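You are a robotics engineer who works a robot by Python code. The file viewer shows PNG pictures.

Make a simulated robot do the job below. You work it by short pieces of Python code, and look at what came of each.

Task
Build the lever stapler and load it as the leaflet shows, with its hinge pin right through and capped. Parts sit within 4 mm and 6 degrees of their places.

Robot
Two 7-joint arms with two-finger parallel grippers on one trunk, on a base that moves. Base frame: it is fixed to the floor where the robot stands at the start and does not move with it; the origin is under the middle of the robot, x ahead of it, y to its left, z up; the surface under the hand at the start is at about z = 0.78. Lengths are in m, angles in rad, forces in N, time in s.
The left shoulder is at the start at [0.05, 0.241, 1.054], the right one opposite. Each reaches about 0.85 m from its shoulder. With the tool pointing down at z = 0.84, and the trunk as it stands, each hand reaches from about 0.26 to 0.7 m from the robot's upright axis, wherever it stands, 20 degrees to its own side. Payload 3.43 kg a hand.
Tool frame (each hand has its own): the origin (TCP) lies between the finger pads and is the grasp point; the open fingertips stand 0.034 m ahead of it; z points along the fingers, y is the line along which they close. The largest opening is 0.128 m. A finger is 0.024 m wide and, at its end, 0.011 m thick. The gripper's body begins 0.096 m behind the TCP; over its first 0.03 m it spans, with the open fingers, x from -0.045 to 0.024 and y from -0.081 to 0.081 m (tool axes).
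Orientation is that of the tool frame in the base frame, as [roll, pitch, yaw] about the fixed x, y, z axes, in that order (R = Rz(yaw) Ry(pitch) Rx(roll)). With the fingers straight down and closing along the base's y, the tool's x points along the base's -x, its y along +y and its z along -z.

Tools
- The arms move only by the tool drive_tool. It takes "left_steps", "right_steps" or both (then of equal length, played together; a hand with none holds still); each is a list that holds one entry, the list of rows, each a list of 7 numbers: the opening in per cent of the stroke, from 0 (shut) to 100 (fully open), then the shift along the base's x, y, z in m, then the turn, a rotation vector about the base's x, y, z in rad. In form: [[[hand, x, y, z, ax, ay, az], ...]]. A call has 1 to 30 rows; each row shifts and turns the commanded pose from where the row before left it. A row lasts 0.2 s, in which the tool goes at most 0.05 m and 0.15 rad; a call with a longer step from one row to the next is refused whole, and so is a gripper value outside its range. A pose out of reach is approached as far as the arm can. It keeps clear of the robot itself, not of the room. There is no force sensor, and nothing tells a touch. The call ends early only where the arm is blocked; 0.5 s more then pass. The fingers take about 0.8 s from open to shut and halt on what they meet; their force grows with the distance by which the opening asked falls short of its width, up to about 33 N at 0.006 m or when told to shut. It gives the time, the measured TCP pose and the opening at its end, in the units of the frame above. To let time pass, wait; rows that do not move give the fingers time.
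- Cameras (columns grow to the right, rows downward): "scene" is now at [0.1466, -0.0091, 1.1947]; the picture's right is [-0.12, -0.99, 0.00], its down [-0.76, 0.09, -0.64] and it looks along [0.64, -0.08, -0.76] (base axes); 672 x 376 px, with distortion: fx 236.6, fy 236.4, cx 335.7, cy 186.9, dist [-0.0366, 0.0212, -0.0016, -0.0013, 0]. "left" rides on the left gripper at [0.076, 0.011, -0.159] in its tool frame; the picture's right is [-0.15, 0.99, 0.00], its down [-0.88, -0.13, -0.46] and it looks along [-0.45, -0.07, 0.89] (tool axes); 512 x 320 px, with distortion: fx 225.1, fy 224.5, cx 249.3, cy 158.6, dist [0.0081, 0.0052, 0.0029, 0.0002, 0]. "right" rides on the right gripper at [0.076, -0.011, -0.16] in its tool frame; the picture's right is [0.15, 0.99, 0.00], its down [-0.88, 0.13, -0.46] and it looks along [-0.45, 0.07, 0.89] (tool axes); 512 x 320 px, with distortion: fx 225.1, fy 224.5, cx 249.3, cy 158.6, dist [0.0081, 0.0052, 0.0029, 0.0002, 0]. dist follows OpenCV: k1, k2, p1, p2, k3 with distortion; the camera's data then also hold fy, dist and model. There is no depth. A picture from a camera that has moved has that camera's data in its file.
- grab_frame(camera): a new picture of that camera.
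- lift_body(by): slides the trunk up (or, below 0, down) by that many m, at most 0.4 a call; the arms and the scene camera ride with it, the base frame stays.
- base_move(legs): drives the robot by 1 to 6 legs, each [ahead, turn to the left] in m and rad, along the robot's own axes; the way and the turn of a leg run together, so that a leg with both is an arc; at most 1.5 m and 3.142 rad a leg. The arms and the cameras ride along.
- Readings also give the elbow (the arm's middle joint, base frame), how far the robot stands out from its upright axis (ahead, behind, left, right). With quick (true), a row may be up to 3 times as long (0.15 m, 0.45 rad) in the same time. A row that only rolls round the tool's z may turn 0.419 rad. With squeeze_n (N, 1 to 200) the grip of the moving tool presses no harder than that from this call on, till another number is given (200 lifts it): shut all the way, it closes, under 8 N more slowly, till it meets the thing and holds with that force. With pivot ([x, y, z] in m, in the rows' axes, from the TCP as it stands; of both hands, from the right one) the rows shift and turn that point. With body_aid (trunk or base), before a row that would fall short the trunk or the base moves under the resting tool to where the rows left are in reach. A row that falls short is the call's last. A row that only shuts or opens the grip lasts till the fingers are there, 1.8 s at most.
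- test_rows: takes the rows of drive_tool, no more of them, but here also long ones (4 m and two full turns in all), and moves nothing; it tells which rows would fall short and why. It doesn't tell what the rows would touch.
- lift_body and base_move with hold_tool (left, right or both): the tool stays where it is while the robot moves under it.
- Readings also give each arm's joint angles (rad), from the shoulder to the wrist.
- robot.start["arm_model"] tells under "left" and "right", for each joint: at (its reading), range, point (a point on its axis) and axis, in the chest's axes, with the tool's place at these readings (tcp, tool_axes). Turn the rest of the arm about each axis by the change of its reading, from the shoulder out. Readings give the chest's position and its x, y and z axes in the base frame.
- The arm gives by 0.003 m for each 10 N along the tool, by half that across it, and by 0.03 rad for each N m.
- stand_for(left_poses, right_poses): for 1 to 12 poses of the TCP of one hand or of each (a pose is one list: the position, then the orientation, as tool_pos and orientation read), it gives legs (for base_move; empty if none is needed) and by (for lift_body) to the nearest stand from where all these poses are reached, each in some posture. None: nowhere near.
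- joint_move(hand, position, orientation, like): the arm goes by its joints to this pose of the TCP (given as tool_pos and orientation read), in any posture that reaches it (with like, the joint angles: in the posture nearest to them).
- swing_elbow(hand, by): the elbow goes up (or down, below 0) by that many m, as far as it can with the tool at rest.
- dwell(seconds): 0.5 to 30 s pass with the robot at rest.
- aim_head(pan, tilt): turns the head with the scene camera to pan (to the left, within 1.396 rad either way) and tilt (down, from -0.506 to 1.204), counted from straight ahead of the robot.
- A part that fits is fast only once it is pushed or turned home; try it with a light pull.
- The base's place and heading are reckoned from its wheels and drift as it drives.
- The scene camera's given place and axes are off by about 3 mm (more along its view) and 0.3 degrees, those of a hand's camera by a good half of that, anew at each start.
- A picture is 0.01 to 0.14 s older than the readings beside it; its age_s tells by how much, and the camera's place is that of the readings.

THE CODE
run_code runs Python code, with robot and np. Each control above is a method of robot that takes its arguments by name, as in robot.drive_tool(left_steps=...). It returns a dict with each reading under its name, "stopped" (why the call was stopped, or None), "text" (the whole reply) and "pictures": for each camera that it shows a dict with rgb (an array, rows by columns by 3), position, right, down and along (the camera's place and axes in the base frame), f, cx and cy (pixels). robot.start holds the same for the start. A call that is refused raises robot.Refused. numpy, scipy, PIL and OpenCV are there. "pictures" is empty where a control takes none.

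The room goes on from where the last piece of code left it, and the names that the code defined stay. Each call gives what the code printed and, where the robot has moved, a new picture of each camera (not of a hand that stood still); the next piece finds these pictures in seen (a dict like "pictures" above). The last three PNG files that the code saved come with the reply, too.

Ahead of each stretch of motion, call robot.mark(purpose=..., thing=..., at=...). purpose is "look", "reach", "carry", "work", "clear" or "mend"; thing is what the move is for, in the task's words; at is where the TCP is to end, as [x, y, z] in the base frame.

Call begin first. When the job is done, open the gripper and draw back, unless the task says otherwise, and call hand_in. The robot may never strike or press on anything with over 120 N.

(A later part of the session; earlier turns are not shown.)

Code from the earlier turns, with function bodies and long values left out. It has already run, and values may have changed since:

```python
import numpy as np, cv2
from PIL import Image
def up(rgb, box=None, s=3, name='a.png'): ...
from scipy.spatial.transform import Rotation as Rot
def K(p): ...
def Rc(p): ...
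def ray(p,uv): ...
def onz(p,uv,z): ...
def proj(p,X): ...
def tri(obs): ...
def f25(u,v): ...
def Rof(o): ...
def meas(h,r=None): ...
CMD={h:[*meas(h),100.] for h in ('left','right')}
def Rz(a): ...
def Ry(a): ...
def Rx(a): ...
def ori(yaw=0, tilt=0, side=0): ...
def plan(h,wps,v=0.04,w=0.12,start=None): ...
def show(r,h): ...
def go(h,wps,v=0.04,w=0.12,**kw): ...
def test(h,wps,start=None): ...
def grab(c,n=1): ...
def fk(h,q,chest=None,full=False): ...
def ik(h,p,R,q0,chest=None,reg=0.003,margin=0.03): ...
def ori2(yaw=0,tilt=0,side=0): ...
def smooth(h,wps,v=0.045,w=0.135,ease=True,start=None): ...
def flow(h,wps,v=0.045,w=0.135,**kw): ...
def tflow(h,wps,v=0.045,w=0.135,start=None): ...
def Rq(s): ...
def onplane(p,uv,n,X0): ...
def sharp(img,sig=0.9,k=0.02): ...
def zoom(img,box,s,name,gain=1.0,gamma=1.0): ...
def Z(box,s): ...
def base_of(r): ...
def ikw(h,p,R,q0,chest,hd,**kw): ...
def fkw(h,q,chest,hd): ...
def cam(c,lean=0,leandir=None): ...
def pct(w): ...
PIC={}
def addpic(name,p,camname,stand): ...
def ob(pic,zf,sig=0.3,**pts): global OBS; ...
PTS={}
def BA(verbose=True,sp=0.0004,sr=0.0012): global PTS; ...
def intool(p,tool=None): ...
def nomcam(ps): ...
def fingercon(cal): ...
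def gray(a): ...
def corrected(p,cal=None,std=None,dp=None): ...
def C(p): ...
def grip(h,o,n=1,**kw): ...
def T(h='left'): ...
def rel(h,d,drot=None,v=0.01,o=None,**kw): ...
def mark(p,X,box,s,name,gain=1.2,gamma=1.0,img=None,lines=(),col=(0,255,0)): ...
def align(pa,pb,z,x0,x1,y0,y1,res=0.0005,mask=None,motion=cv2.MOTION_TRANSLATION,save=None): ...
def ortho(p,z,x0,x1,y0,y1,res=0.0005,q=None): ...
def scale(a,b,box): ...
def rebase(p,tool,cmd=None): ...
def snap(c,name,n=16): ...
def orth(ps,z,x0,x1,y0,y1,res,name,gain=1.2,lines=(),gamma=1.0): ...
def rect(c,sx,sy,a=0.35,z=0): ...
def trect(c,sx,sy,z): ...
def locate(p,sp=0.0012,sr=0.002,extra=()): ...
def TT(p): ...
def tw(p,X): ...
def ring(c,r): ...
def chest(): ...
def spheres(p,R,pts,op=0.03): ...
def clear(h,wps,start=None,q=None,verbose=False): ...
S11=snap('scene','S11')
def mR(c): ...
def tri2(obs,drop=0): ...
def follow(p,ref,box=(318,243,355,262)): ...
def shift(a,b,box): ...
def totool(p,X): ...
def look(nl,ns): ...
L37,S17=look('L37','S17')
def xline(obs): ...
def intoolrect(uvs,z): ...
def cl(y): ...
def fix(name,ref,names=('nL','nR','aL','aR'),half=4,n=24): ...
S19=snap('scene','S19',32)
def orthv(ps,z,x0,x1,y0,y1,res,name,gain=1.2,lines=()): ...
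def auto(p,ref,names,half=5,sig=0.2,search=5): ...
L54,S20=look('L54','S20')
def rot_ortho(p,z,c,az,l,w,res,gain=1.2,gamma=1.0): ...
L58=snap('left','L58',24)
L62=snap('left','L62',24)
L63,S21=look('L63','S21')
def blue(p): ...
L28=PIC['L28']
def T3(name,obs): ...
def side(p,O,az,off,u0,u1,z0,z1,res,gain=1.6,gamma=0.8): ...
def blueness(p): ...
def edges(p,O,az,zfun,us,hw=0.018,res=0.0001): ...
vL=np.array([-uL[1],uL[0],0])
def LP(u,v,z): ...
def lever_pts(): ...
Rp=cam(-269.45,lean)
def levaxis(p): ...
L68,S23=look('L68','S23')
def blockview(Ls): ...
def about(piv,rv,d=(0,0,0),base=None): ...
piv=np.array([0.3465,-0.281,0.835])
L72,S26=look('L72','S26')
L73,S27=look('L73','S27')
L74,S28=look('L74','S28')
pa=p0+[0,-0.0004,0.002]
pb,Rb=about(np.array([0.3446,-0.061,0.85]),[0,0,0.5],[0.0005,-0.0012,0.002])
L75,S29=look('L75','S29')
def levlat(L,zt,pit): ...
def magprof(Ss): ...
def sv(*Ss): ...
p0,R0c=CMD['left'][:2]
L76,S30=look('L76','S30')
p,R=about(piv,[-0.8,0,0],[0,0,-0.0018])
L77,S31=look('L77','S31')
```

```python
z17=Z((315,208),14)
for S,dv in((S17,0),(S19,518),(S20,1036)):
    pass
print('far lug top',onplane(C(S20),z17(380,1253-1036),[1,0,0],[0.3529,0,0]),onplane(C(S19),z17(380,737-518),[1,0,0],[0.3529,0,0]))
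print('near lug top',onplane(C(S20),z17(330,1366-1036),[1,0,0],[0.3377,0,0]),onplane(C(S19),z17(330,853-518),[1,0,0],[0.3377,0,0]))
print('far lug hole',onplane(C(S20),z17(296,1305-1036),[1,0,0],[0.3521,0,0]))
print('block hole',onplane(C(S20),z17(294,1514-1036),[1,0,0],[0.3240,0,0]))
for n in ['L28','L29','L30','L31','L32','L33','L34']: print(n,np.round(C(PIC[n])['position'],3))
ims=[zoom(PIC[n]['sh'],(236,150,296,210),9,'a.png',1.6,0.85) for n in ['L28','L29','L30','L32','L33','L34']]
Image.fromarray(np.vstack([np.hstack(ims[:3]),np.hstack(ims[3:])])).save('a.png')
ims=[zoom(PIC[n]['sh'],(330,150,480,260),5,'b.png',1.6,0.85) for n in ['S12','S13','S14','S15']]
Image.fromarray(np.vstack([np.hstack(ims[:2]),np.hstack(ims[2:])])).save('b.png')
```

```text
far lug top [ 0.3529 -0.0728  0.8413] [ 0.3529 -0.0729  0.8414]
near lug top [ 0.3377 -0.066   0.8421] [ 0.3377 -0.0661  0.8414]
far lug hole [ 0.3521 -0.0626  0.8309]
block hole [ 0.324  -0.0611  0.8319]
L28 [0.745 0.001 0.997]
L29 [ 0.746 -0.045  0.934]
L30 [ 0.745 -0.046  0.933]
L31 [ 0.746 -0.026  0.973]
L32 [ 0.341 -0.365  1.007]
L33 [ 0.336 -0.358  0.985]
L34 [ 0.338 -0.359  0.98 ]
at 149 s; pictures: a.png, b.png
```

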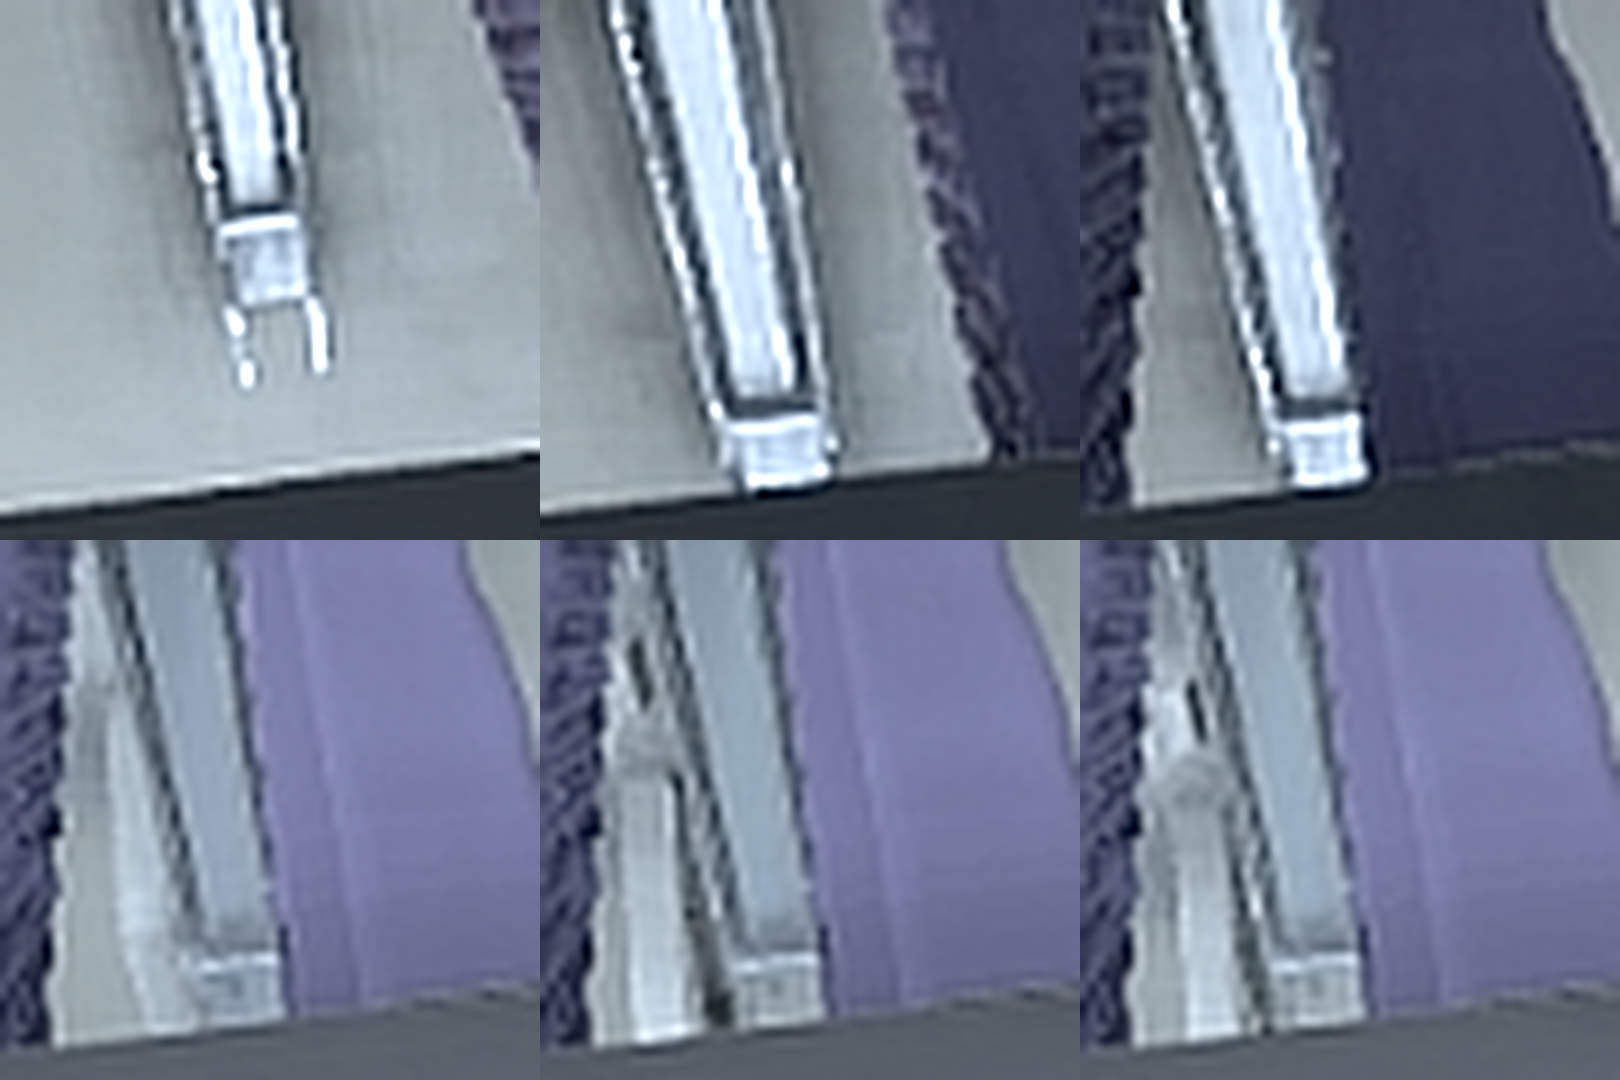

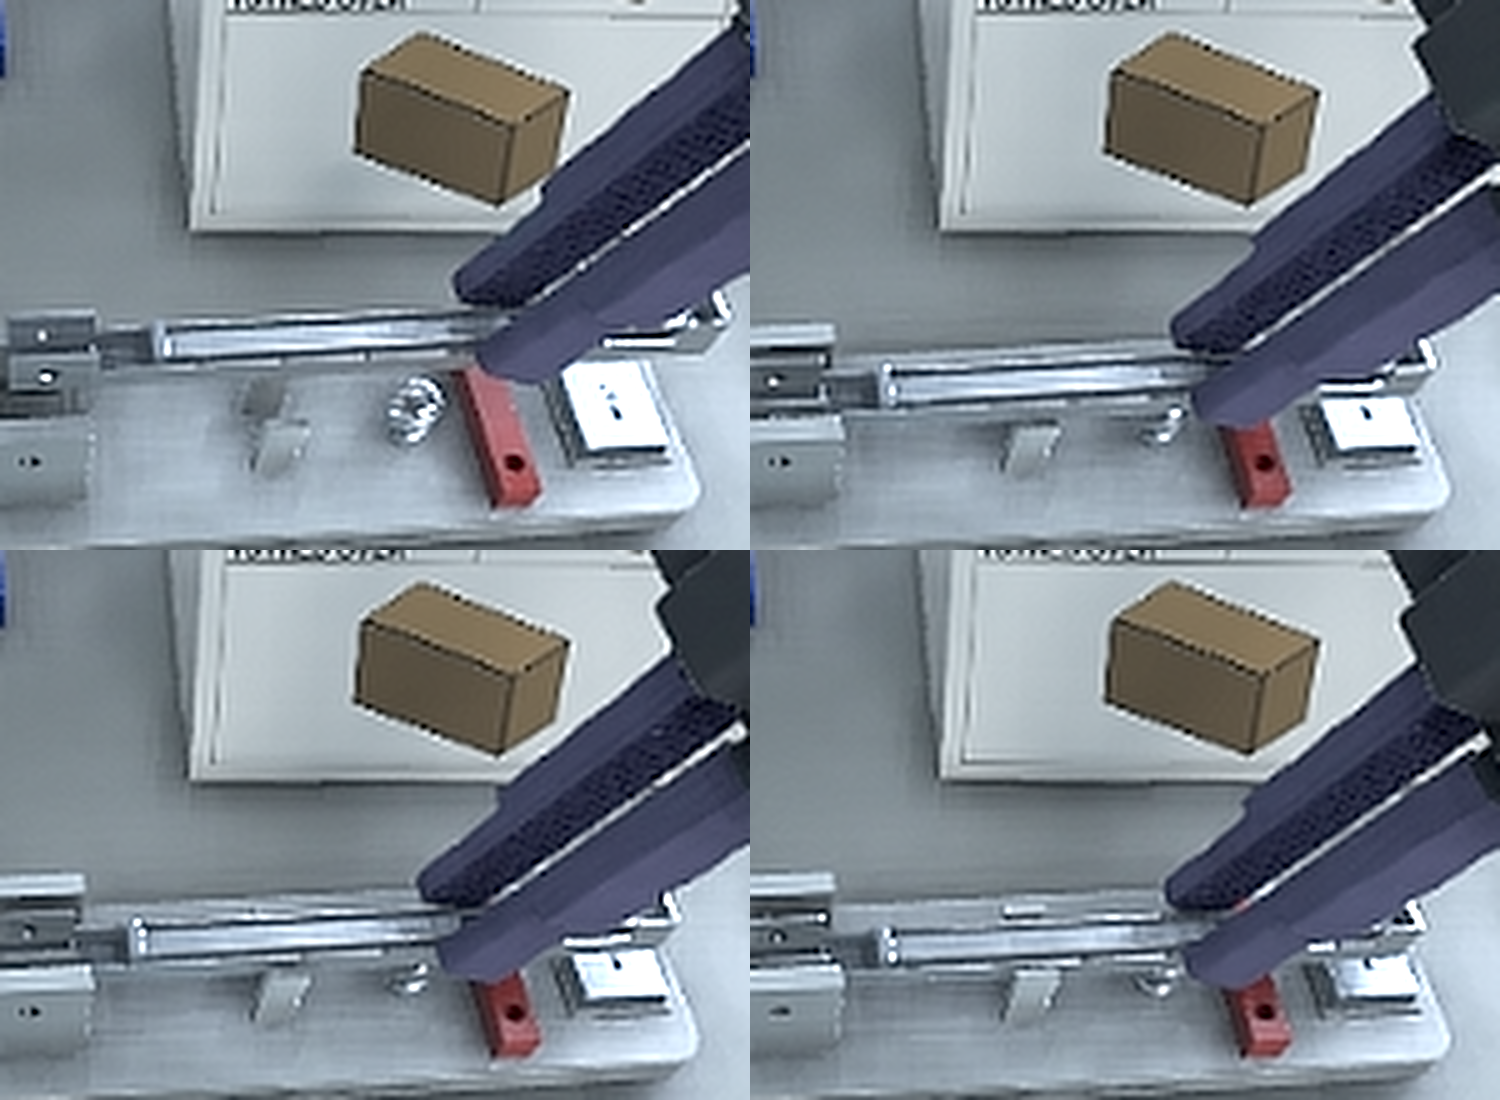

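```python
robot.mark(purpose='mend',thing='lever',at=[0.338,-0.16,0.915])
p0,R0c=CMD['left'][:2]
pa=p0+[0,-0.0003,0.004]
rp=np.array([0.346,-0.0495,0.844])
pb,Rb=about(rp,[-3.8,0,0],[0,-0.0005,0.008])
pc_=pb+[-0.009,0,0.002]
print(pb-p0)
go('left',[(pa,None,None,0.004),(pb,Rb,None,0.005),(pc_,None,None,0.005)],w=0.03)
L78,S32=look('L78','S32')
zoom(L78['sh'],(200,0,290,110),10,'a.png',1.5,0.85)
sv(S23,S32)
print(proj(C(L78),[PTS['lfc'],PTS['blk_ff']]))
```

```text
[0.     0.0034 0.0153]
left t 150.7 pos [ 0.3394 -0.1575  0.9152] err(mm) [ 1.4  1.  -0.6] rot err(deg) [-0.09  0.03 -0.29] open 0.0216 stopped None
  joints [1.785, 0.435, -1.473, 1.991, -1.316, 1.655, -2.525] elbow [0.4928, 0.0986, 1.1187] chest [0.0197, -0.0042, 1.0558]
Traceback (most recent call last):
  File "code159", line 9, in <module>
    L78,S32=look('L78','S32')
            ~~~~^^^^^^^^^^^^^
  File "code74", line 5, in look
    L=snap('left',nl,24); S=snap('scene',ns,32); S['sh']=sharp(S['avg'],0.55,0.03); follow(S,S11,(316,234,352,265)); return L,S
                                                                                    ~~~~~~^^^^^^^^^^^^^^^^^^^^^^^^^
  File "code72", line 7, in follow
    s=shift(ref['avg'],p['avg'],box); names=['blk_bn','blk_bf','blk_fn','blk_ff','holeN','rN','rF']
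  File "code73", line 4, in shift
    w=np.eye(2,3,dtype=np.float32); cc,w=cv2.findTransformECC(hp(a),hp(b),w,cv2.MOTION_TRANSLATION,(3,100,1e-6),None,1); return w[:,2]
                                         ~~~~~~~~~~~~~~~~~~~~^^^^^^^^^^^^^^^^^^^^^^^^^^^^^^^^^^^^^^^^^^^^^^^^^^^^^^^^^^
cv2.error: OpenCV(4.12.0) /io/opencv/modules/video/src/ecc.cpp:589: error: (-7:Iterations do not converge) The algorithm stopped before its convergence. The correlation is going to be minimized. Images may be uncorrelated or non-overlapped in function 'findTransformECC'
at 151 s; pictures: scene, left
```

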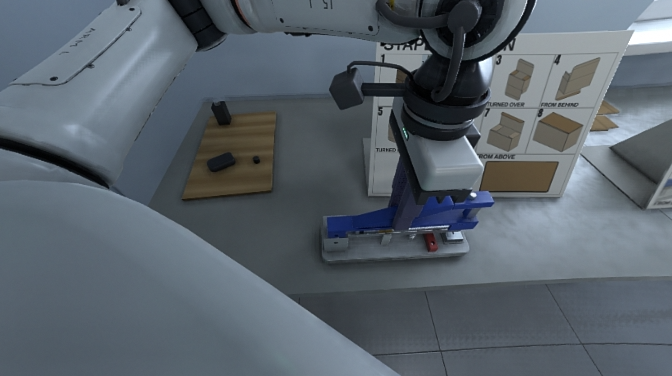

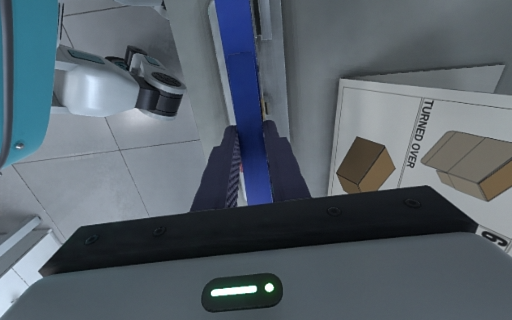

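```python
L78=PIC['L78']; S32=PIC['S32']
zoom(L78['sh'],(236,0,296,120),11,'a.png',1.5,0.85)
print(proj(C(L78),[PTS['lfc'],PTS['blk_ff']]))
zoom(L78['sh'],(325,65,355,95),14,'c.png',1.1)
zoom(S32['sh'],(310,195,500,275),7,'b.png',1.5,0.9)
```

```text
[[337.9157  77.6345]
 [270.7684  37.7507]]
at 151 s; pictures: a.png, c.png, b.png
```

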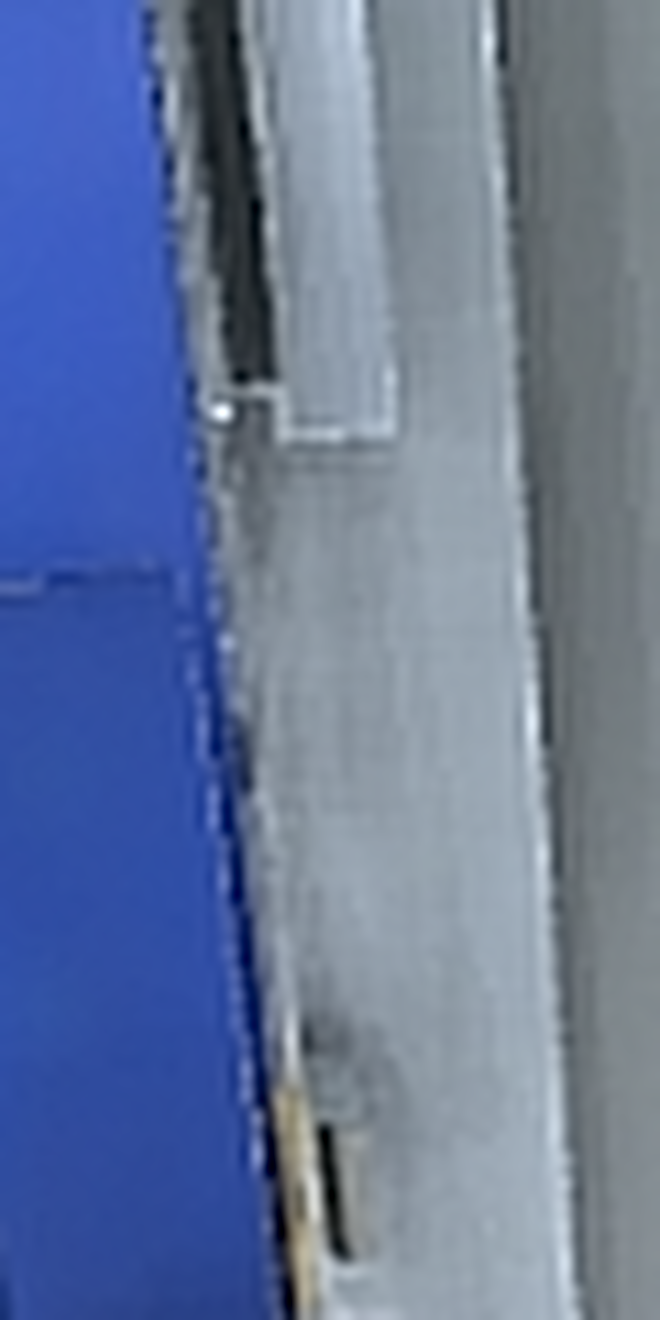

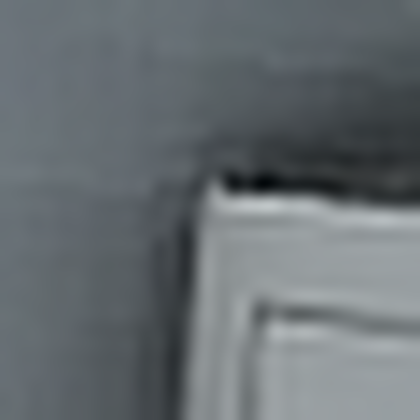

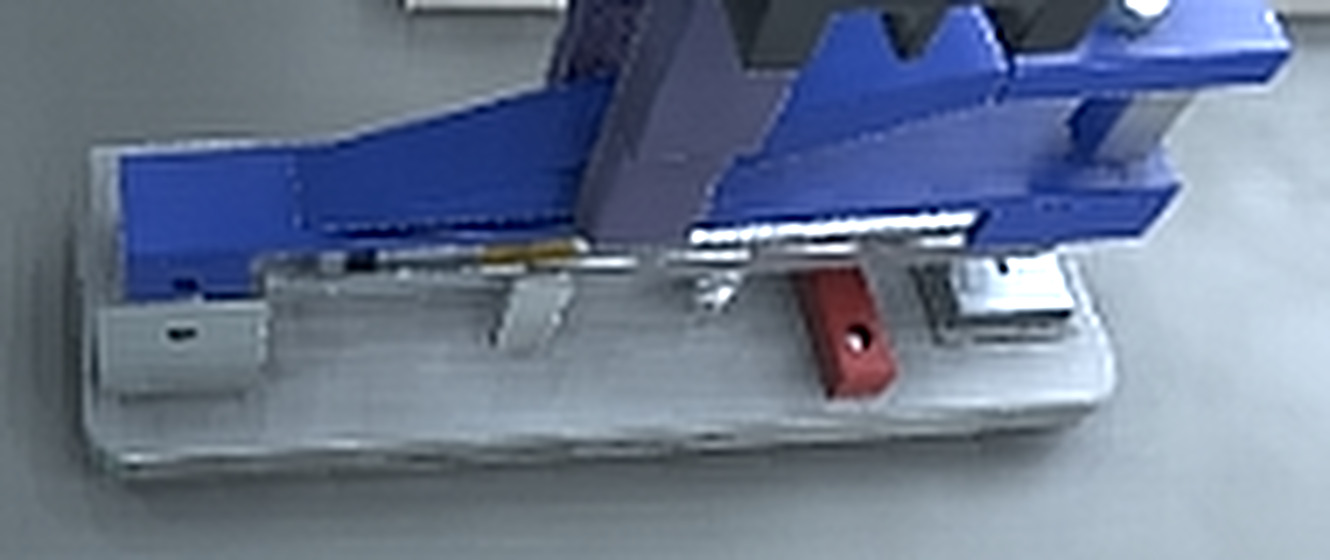

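```python
ob('L78',Z((236,0),11),blk_ff=(397,437)); ob('L78',Z((325,65),14),lfc=(205,186)); locate(L78)
ims=[]
for L in (L63,L58,L78):
    im=rot_ortho(L,0.8445,(0.3554,-0.075),-89.65,0.06,0.03,0.00006,1.5,0.85).copy()
    for k in range(-30,31,1): cv2.line(im,(int(round(500+k*16.667)),0),(int(round(500+k*16.667)),14 if k%5==0 else 6),(255,255,0),1); cv2.line(im,(0,int(round(250+k*16.667))),(14 if k%5==0 else 6,int(round(250+k*16.667))),(255,255,0),1)
    ims.append(im[:400])
Image.fromarray(np.vstack(ims)).save('a.png')
for L in (L58,L62,L63,L78):
    for yc_ in(-0.058,-0.071):
      for z,nm in((0.8425,'lug'),(0.8463,'wall')):
        im=gray(rot_ortho(L,z,(0.3454,yc_),-89.65,0.008,0.05,0.0001,1.0)); pr=im.mean(1); g=np.gradient(cv2.GaussianBlur(pr[:,None].astype(np.float32),(0,0),2)[:,0]); v=-(np.arange(len(pr))*0.1-25)
        pk=[i for i in range(2,220) if abs(g[i])>1.2 and abs(g[i])==np.abs(g[max(0,i-5):i+6]).max()]
        print(L['name'],yc_,nm,[(float(round(v[i],1)),int(np.sign(g[i]))) for i in pk])
print(C(L78)['position'])
```

```text
L78 dp [-0.88  1.14 -0.33] [-0.05  0.07 -0.11] res [[0.18, -0.38], [-0.33, 0.44]]
  true TCP [ 0.338  -0.1568  0.9148] cmd [ 0.338  -0.1585  0.9158] t2 [ 0.3404 -0.1561  0.9153]
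L58 -0.058 lug [(22.9, -1), (21.7, 1), (20.5, -1), (13.3, -1), (10.0, -1), (8.3, 1), (6.6, -1)]
L58 -0.058 wall [(22.7, -1), (21.5, 1), (20.3, -1), (13.2, -1), (10.0, -1), (8.3, 1), (6.6, -1)]
L58 -0.071 lug [(23.1, -1), (21.9, 1), (13.2, -1), (11.9, 1), (10.1, -1), (8.5, 1), (6.7, -1), (4.5, 1)]
L58 -0.071 wall [(22.9, -1), (21.7, 1), (13.1, -1), (10.0, -1), (8.5, 1), (6.7, -1), (4.6, 1)]
L62 -0.058 lug [(21.5, 1), (13.0, -1), (9.8, -1), (8.0, 1), (6.4, -1)]
L62 -0.058 wall [(22.4, -1), (21.3, 1), (12.9, -1), (9.7, -1), (8.0, 1), (6.4, -1), (5.3, 1)]
L62 -0.071 lug [(21.6, 1), (12.9, -1), (9.8, -1), (8.3, 1), (6.5, -1), (3.4, 1)]
L62 -0.071 wall [(21.4, 1), (12.8, -1), (9.8, -1), (8.3, 1), (6.6, -1), (3.5, 1)]
L63 -0.058 lug [(23.1, -1), (21.8, 1), (15.0, 1), (13.4, -1), (11.9, 1), (10.3, -1), (8.4, 1), (6.7, -1)]
L63 -0.058 wall [(22.9, -1), (21.6, 1), (14.9, 1), (13.4, -1), (11.9, 1), (10.3, -1), (8.5, 1), (6.8, -1)]
L63 -0.071 lug [(23.0, -1), (21.8, 1), (14.9, 1), (13.4, -1), (11.7, 1), (10.3, -1), (8.8, 1), (6.6, -1), (4.4, -1)]
L63 -0.071 wall [(22.8, -1), (21.6, 1), (20.5, -1), (14.8, 1), (13.4, -1), (11.7, 1), (10.3, -1), (8.8, 1), (6.7, -1), (4.6, -1), (3.2, 1)]
L78 -0.058 lug [(23.1, -1), (21.9, 1), (14.6, -1), (13.6, 1), (12.4, -1), (11.0, 1), (8.1, 1), (6.9, 1), (5.8, -1), (4.7, 1)]
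L78 -0.058 wall [(22.8, -1), (21.5, 1), (14.4, -1), (13.4, 1), (12.2, -1), (10.8, 1), (8.0, 1), (6.8, 1), (5.7, -1), (4.7, 1)]
L78 -0.071 lug [(21.9, 1), (12.5, -1), (8.2, 1), (5.6, -1)]
L78 -0.071 wall [(21.5, 1), (12.3, -1), (8.1, 1), (5.5, -1)]
[ 0.3474 -0.0802  1.0759]
at 151 s; pictures: a.png
```

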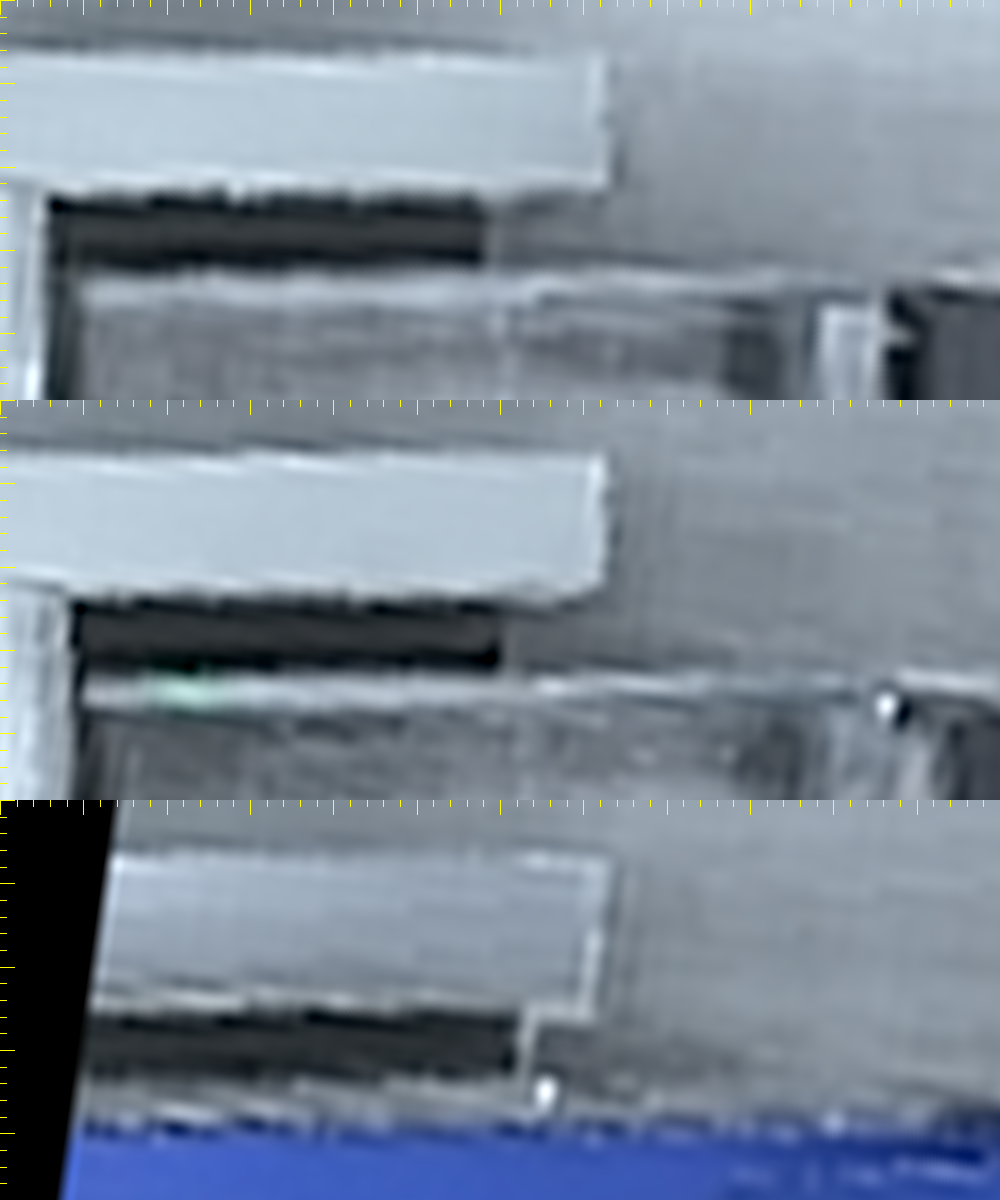

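```python
def plane_img(p,X0,e1,e2,r1,r2,res,key='avg'):
    A,Bq=np.meshgrid(np.arange(*r1,res),np.arange(*r2,res)); X=np.array(X0)+A[...,None]*np.array(e1)+Bq[...,None]*np.array(e2)
    uv=proj(C(p),X.reshape(-1,3)).reshape(*A.shape,2).astype(np.float32)
    return cv2.remap(p[key].astype(np.float32),uv[...,0],uv[...,1],cv2.INTER_CUBIC)
ims=[]
for p in (L63,S20,S19,PIC['L2'],L54):
    im=plane_img(p,LP(0,0,0.805),vL,[0,0,-1],(-0.02,0.02),(0,0.03),0.0001,'sh'); ims.append(im)
    im2=plane_img(p,LP(0,0,0.805),vL,[0,0,-1],(-0.02,0.02),(0,0.03),0.0001,'avg')
    for rows in ((120,160),(170,220)):
        pr=im2[rows[0]:rows[1],:,0].mean(0); g=np.gradient(cv2.GaussianBlur(pr[:,None],(0,0),2)[:,0]); v=np.arange(len(pr))*0.1-20
        pk=[i for i in range(2,len(g)-2) if abs(g[i])>0.6 and abs(g[i])==np.abs(g[max(0,i-8):i+9]).max()]
        print(p['name'],rows,[(float(round(v[i],1)),int(np.sign(g[i]))) for i in pk])
Image.fromarray((255*(np.clip(np.hstack(ims[:4])*1.7,0,255)/255)**0.8).astype(np.uint8)).resize((1600,300)).save('a.png')
zoom(L54['sh'],(88,175,130,210),24,'b.png',2.0,0.75)
zoom(L28['sh'],(0,0,60,40),18,'c.png',2.0,0.75)
```

```text
L63 (120, 160) [(-15.7, -1), (-11.8, -1), (-7.1, -1), (-5.7, 1), (9.4, 1), (10.8, -1), (13.1, 1), (15.3, -1)]
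L63 (170, 220) [(-15.4, -1), (-11.7, -1), (-8.4, 1), (-7.2, -1), (-5.3, 1), (10.6, -1), (13.5, 1), (16.2, -1)]
S20 (120, 160) [(-12.2, -1), (14.1, 1)]
S20 (170, 220) [(-12.1, -1), (14.2, 1)]
S19 (120, 160) [(-12.2, -1), (14.1, 1)]
S19 (170, 220) [(-12.1, -1), (9.6, -1), (14.2, 1)]
L2 (120, 160) [(-12.6, -1), (-3.4, 1), (13.2, 1), (17.8, 1)]
L2 (170, 220) [(-12.8, -1), (-9.0, 1), (9.8, -1), (13.1, 1)]
L54 (120, 160) [(-19.4, -1), (9.3, 1), (13.2, 1)]
L54 (170, 220) [(-15.9, -1), (-9.0, 1), (5.7, -1), (13.3, 1)]
at 151 s; pictures: a.png, b.png, c.png
```

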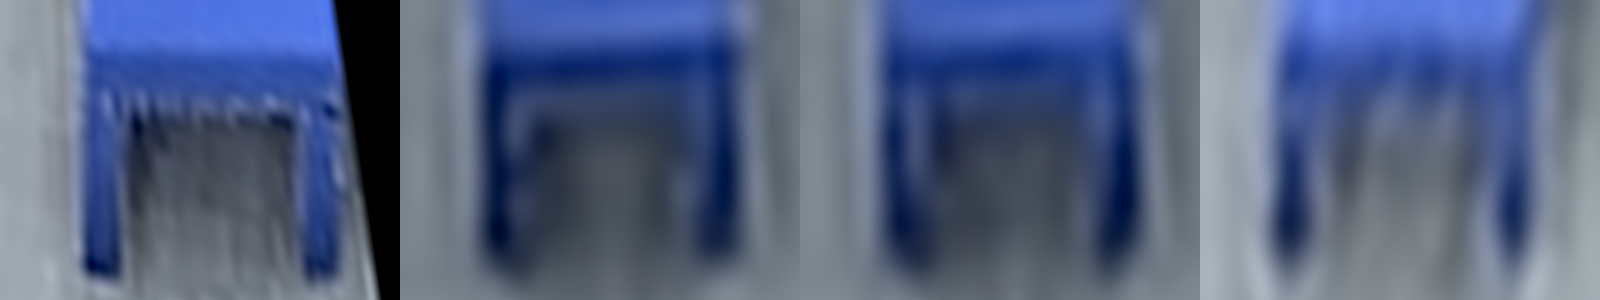

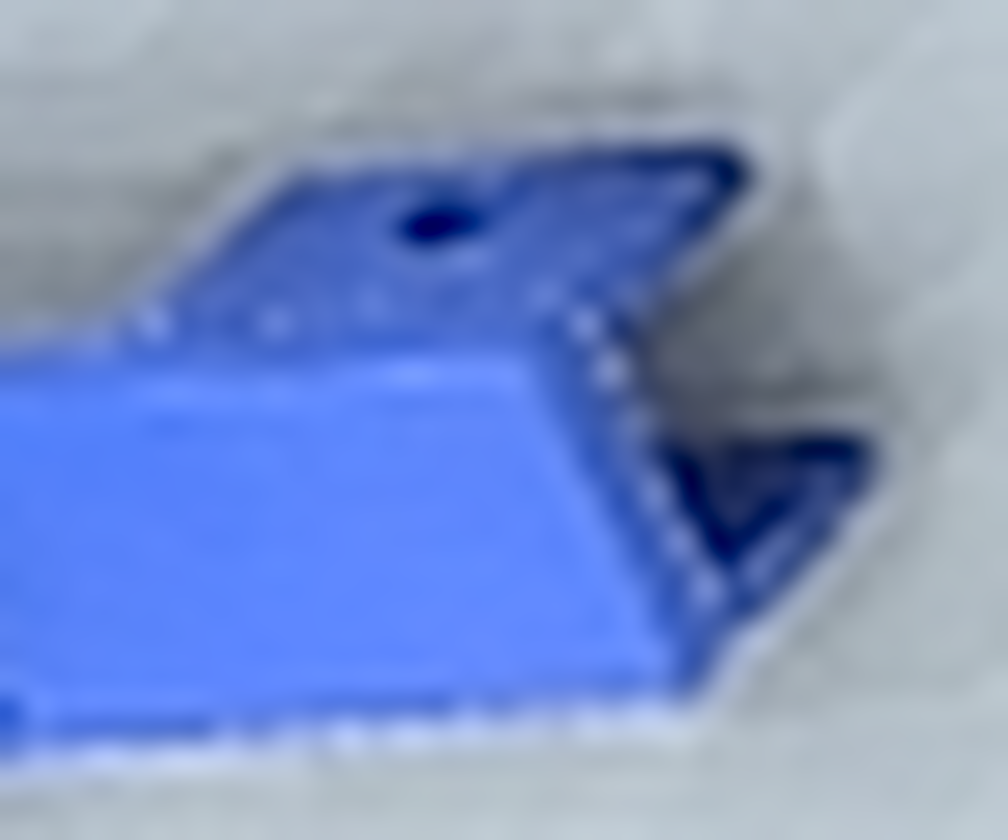

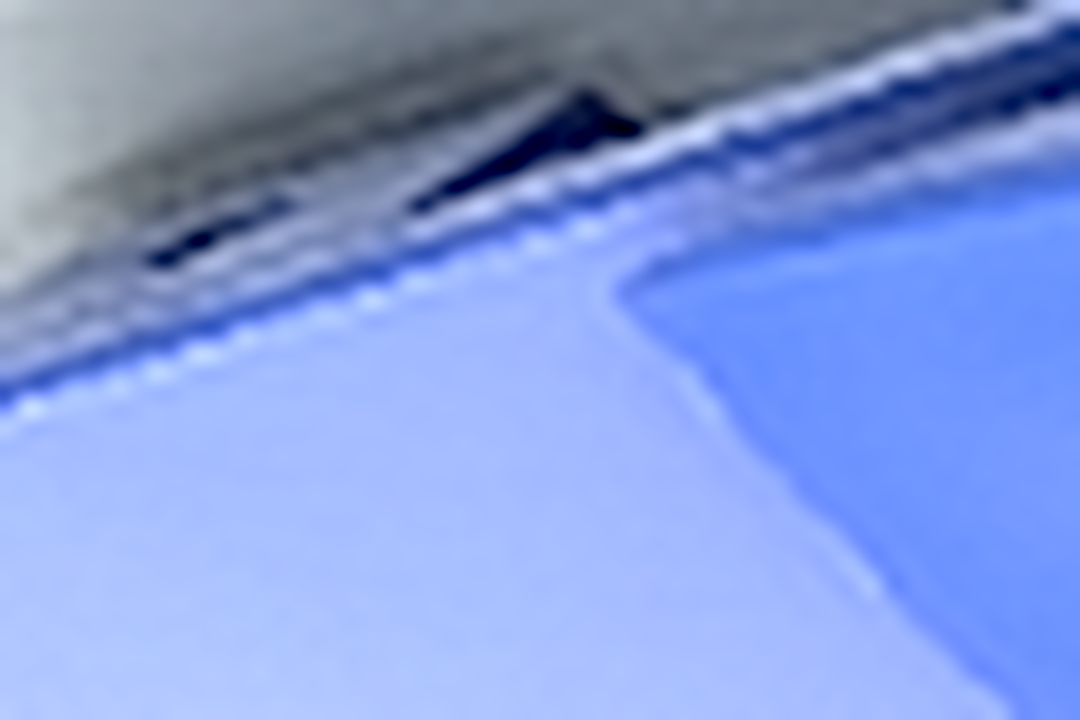

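```python
ims=[]
for n,h in (('L5',32),('L6',38),('L8',40),('L2',22),('L1',22),('S11',20)):
    p=PIC[n]; uv=proj(C(p),[[0.3455,-0.062,0.832]])[0]; x0=int(max(0,uv[0]-h)); y0=int(uv[1]-h)
    im=zoom(p['sh'],(x0,y0,x0+2*h,y0+2*h),10,'a.png',1.6,0.8); ims.append(cv2.resize(im,(540,540),interpolation=cv2.INTER_CUBIC))
Image.fromarray(np.vstack([np.hstack(ims[:3]),np.hstack(ims[3:])])).save('a.png')
```

```text
at 151 s; pictures: a.png
```

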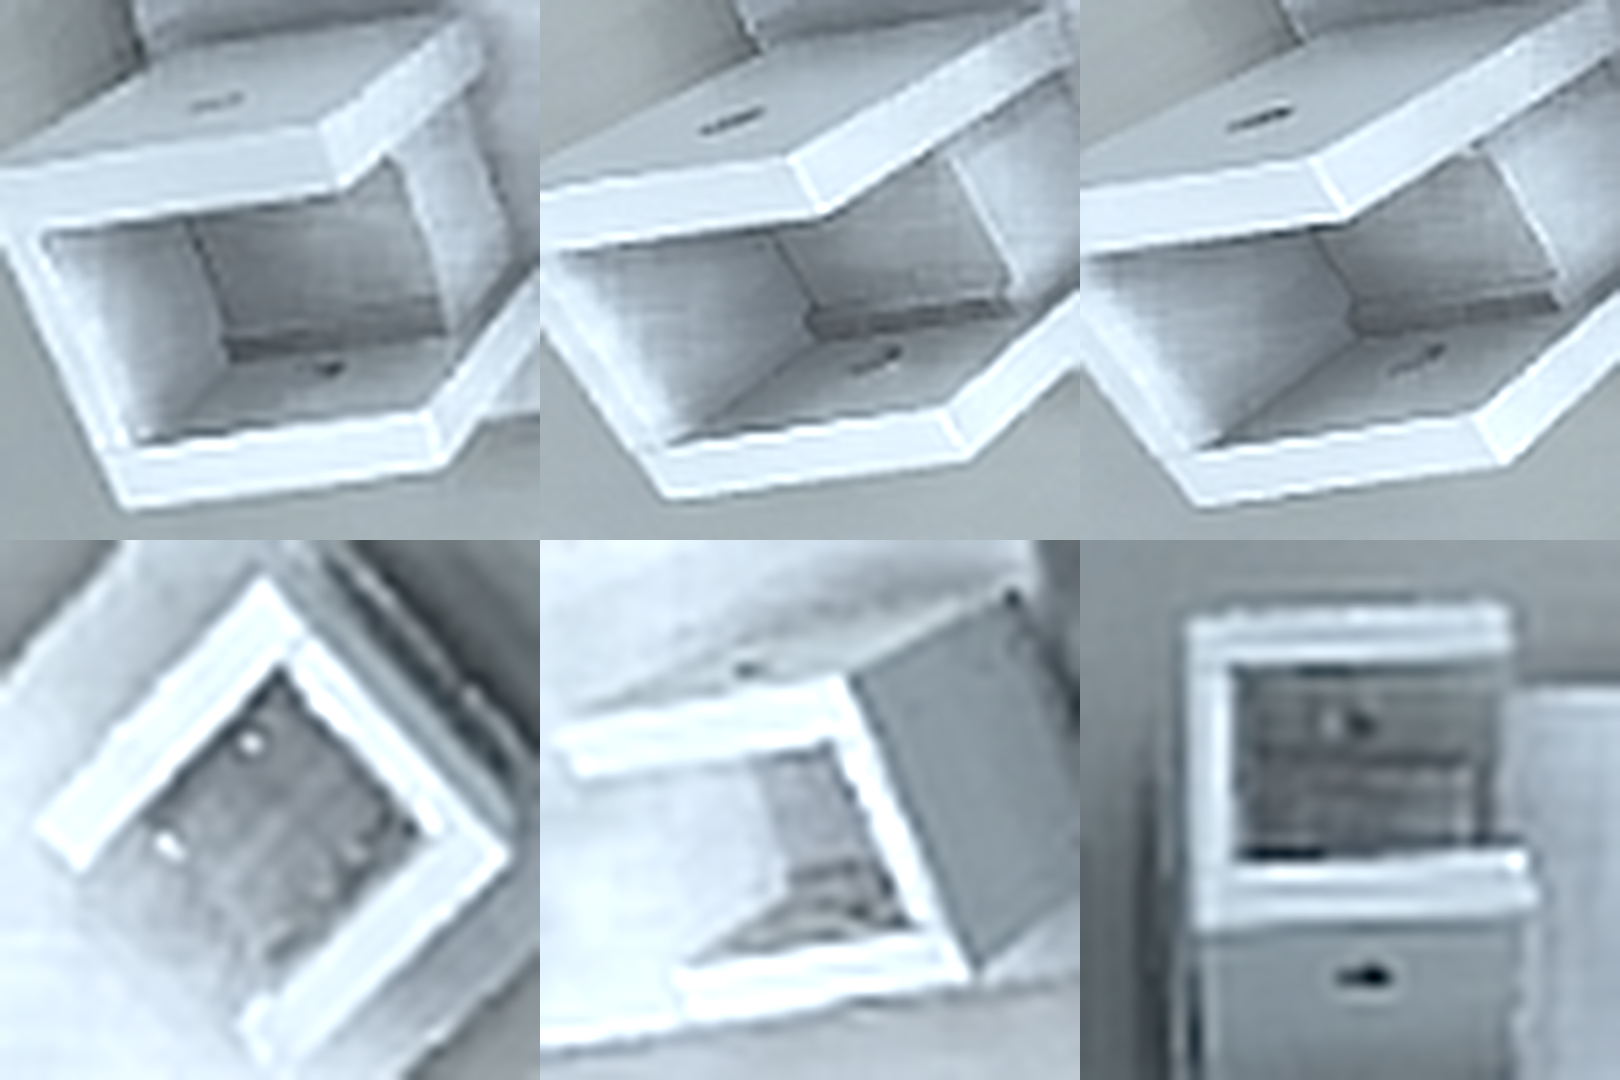

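```python
def prof_edges(L,z,yc_,ln=0.008,th=1.0,ch=None):
    im=rot_ortho(L,z,(0.3454,yc_),-89.65,ln,0.056,0.0001,1.0); im=gray(im) if ch is None else im[...,ch].astype(float)
    pr=im.mean(1); g=np.gradient(cv2.GaussianBlur(pr[:,None].astype(np.float32),(0,0),2)[:,0]); v=-(np.arange(len(pr))*0.1-28)
    pk=[i for i in range(2,len(g)-2) if abs(g[i])>th and abs(g[i])==np.abs(g[max(0,i-5):i+6]).max()]
    return [(float(round(v[i],1)),int(np.sign(g[i]))) for i in pk]
for L,zt in ((L68,0.8699),(L72,0.8665),(L73,0.8636),(L74,0.8645),(L77,0.865)):
    print(L['name'],'lever R',[e for e in prof_edges(L,zt,-0.062,0.02,2.0,0) if 11<abs(e[0])<15])
    print('   block front face',prof_edges(L,0.8463,-0.0822,0.001,0.8))
    print('   block top',[e for e in prof_edges(L,0.8463,-0.068,0.02,0.35) if abs(e[0])>19])
ims=[rot_ortho(L,0.8463,(0.3454,-0.07),-89.65,0.04,0.056,0.0001,1.4,0.9).copy() for L in (L63,L73,L74,L77)]
for im in ims:
    for v in(-21.4,21.5): cv2.line(im,(0,int(280-v*10)),(60,int(280-v*10)),(0,255,0),1); cv2.line(im,(350,int(280-v*10)),(400,int(280-v*10)),(0,255,0),1)
Image.fromarray(np.hstack(ims)).save('a.png')
```

```text
L68 lever R [(13.9, -1), (-12.0, 1)]
   block front face [(23.5, -1), (21.4, 1), (15.7, 1), (14.4, -1), (12.5, 1), (-14.5, 1), (-17.9, 1), (-20.0, -1), (-22.6, 1), (-23.9, 1)]
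   block top [(23.2, -1), (22.1, 1), (21.0, -1), (-21.2, 1), (-22.4, -1), (-23.9, 1), (-27.5, 1)]
L72 lever R [(13.5, 1), (12.5, -1), (-13.0, 1)]
   block front face [(22.8, -1), (21.2, 1), (19.8, -1), (13.1, -1), (11.6, 1), (-15.0, 1), (-16.8, -1), (-18.4, 1), (-19.9, -1), (-21.3, 1), (-23.7, 1)]
   block top [(23.0, -1), (21.8, 1), (20.6, -1), (-20.8, 1), (-24.0, 1), (-25.4, 1), (-27.6, 1)]
L73 lever R [(13.6, 1), (12.7, -1), (-12.9, 1)]
   block front face [(21.2, 1), (20.1, -1), (17.5, -1), (13.8, -1), (12.0, 1), (-13.0, -1), (-14.6, 1), (-16.0, -1), (-20.1, -1), (-27.6, 1)]
   block top [(23.1, -1), (21.9, 1), (20.7, -1), (-20.6, 1), (-21.6, -1), (-23.9, 1), (-27.5, 1)]
L74 lever R [(12.7, -1), (-12.9, 1)]
   block front face [(22.8, -1), (21.0, 1), (19.8, -1), (13.5, -1), (11.9, 1), (-12.8, -1), (-14.6, 1), (-18.4, -1), (-20.4, -1), (-27.3, 1)]
   block top [(23.0, -1), (21.8, 1), (20.7, -1), (-20.6, 1), (-21.7, -1), (-23.9, 1), (-25.4, 1), (-27.5, 1)]
L77 lever R [(-12.8, 1)]
   block front face [(22.3, -1), (20.5, 1), (16.1, -1), (13.4, -1), (12.3, 1), (-14.2, 1), (-16.0, -1), (-20.2, -1), (-22.8, 1)]
   block top [(22.6, -1), (21.5, 1), (20.3, -1), (-19.4, 1), (-21.2, 1), (-24.5, 1)]
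at 151 s; pictures: a.png
```

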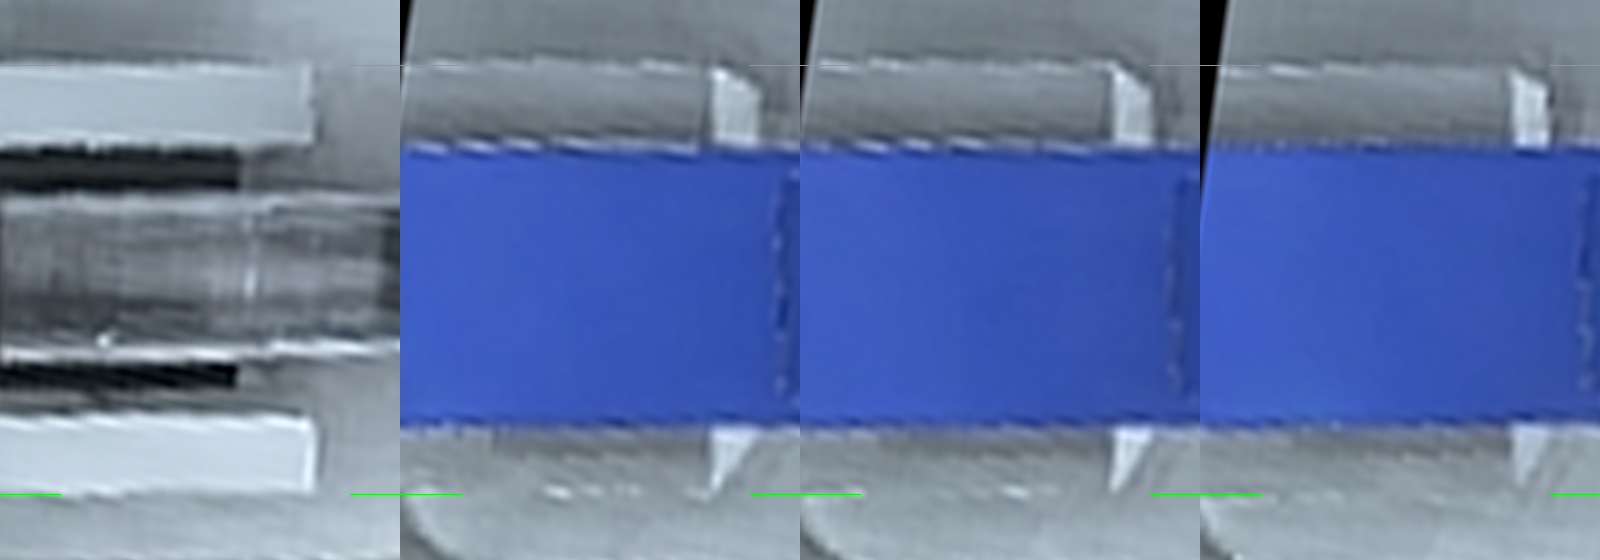

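```python
def look(nl,ns,box=(316,240,352,265)):
    L=snap('left',nl,24); S=snap('scene',ns,32); S['sh']=sharp(S['avg'],0.55,0.03)
    try: follow(S,S11,box)
    except cv2.error: print('scene not registered')
    return L,S
print(follow(S32,S11,(316,240,352,265)))
def levpose(L,x0,zt,pit,us=(0.014,0.02,0.026,0.032,0.044,0.05)):
    e=edges(L,(x0,-0.048),-89.65,lambda U:zt-U*pit,np.array(us)); w=(e[:,2]-e[:,1]).mean(); cz=C(L)['position'][2]; z2=cz-(cz-zt)*0.0258/w
    e=edges(L,(x0,-0.048),-89.65,lambda U:z2-U*pit,np.array(us)); c=(e[:,1]+e[:,2])/2
    e2=edges(L,(x0,-0.048),-89.65,lambda U:z2-U*pit+(U-0.039)*0.327,np.array([0.14,0.15,0.16])); c2=(e2[:,1]+e2[:,2])/2
    im=gray(rot_ortho(L,z2-0.039*pit+0.0007,(x0+c.mean(),-0.089),-89.65,0.02,0.012,0.0001,1.0)).mean(0); k=np.argmin(np.gradient(cv2.GaussianBlur(im[None].astype(np.float32),(0,0),3)[0])[10:-10])+10
    print('bar top z',round(z2,4),'centre',np.round((x0+c-0.3454)*1000,2),'handle centre',np.round((x0+c2-0.3454)*1000,2),'handle line y',round(-79-k*0.1,1))
levpose(L68,0.3454,0.87,0.004); levpose(L74,0.3454,0.865,0.06); levpose(L77,0.3454,0.865,0.05); levpose(L78,0.3375,0.875,-0.014)
Image.fromarray(np.vstack([side(S23,[0.3456,-0.04],-89.45,-0.012,-0.01,0.26,0.82,0.90,0.0002,1.4,0.9),side(S32,[0.3456,-0.04],-89.45,-0.0210,-0.01,0.26,0.82,0.90,0.0002,1.4,0.9)])).save('b.png')
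print(CMD['left'][0],np.round(Rot.from_matrix(CMD['left'][1]@Rp.T).as_rotvec(degrees=True),2))
```

```text
[-0.1314  0.6293]
bar top z 0.8705 centre [0.9  0.9  1.   0.95 1.05 1.1 ] handle centre [1.3  1.45 1.5 ] handle line y -86.6
bar top z 0.8653 centre [ 0.05 -0.1  -0.1  -0.05 -0.15 -0.1 ] handle centre [-0.45 -0.3  -0.45] handle line y -88.2
bar top z 0.8654 centre [0.1  0.15 0.15 0.2  0.15 0.35] handle centre [0.8  0.9  0.95] handle line y -89.7
bar top z 0.8716 centre [-8.2  -8.25 -8.25 -8.2  -8.2  -8.1 ] handle centre [-7.9 -7.8 -7.8] handle line y -87.9
[ 0.338  -0.1585  0.9158] [-8.2  0.   0.5]
at 151 s; pictures: b.png
```

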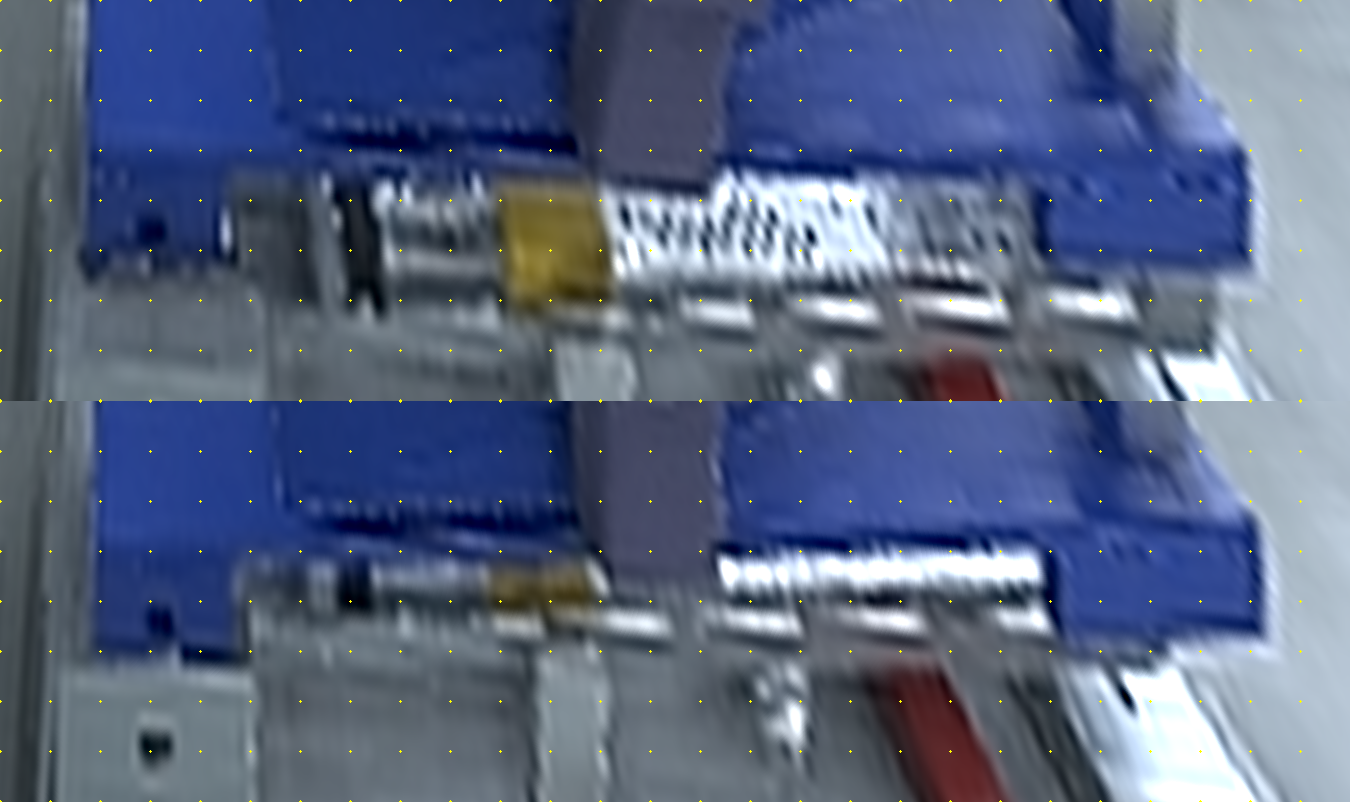

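```python
rp=np.array([0.337,-0.049,0.849])
p,R=about(rp,[-0.7,0,0],[0.0071,0,-0.001])
go('left',[(p,R,None,0.004)])
L79=snap('left','L79',24); auto(L79,L78,('lfc','blk_ff'),half=5); locate(L79)
levpose(L79,0.3454,0.871,-0.027)
def blkcheck(L):
    print('block top',[e for e in prof_edges(L,0.8463,-0.070,0.016,0.35) if abs(e[0])>19])
    ims=[rot_ortho(Q,0.8463,(0.3454,-0.07),-89.65,0.05,0.056,0.0001,1.4,0.9).copy() for Q in (L63,L78,L)]
    for im in ims:
        for v in(-21.4,21.5): cv2.line(im,(0,int(280-v*10)),(100,int(280-v*10)),(0,255,0),1); cv2.line(im,(400,int(280-v*10)),(500,int(280-v*10)),(0,255,0),1)
    Image.fromarray(np.hstack(ims)).save('a.png')
blkcheck(L79)
```

```text
left t 151.5 pos [ 0.3466 -0.1571  0.9147] err(mm) [ 1.5  0.5 -1.5] rot err(deg) [ 0.21  0.08 -0.4 ] open 0.0216 stopped None
  joints [1.78, 0.452, -1.47, 1.986, -1.323, 1.655, -2.55] elbow [0.493, 0.1058, 1.1139] chest [0.0197, -0.0043, 1.0558]
blk_ff lost 0.55833846
L79 dp [-0.8   0.69 -0.4 ] [0.01 0.02 0.01] res [[-0.03, -0.02]]
  true TCP [ 0.3452 -0.1567  0.9147] cmd [ 0.3451 -0.1576  0.9162] t2 [ 0.3455 -0.1575  0.9147]
bar top z 0.8702 centre [-1.05 -1.1  -1.15 -1.05 -1.05 -0.9 ] handle centre [-0.6  -0.5  -0.55] handle line y -88.2
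block top [(27.3, -1), (22.6, -1), (21.5, 1), (20.4, -1), (-19.7, 1), (-21.3, 1), (-22.5, -1), (-24.2, 1), (-27.6, 1)]
at 152 s; pictures: scene, left, a.png
```

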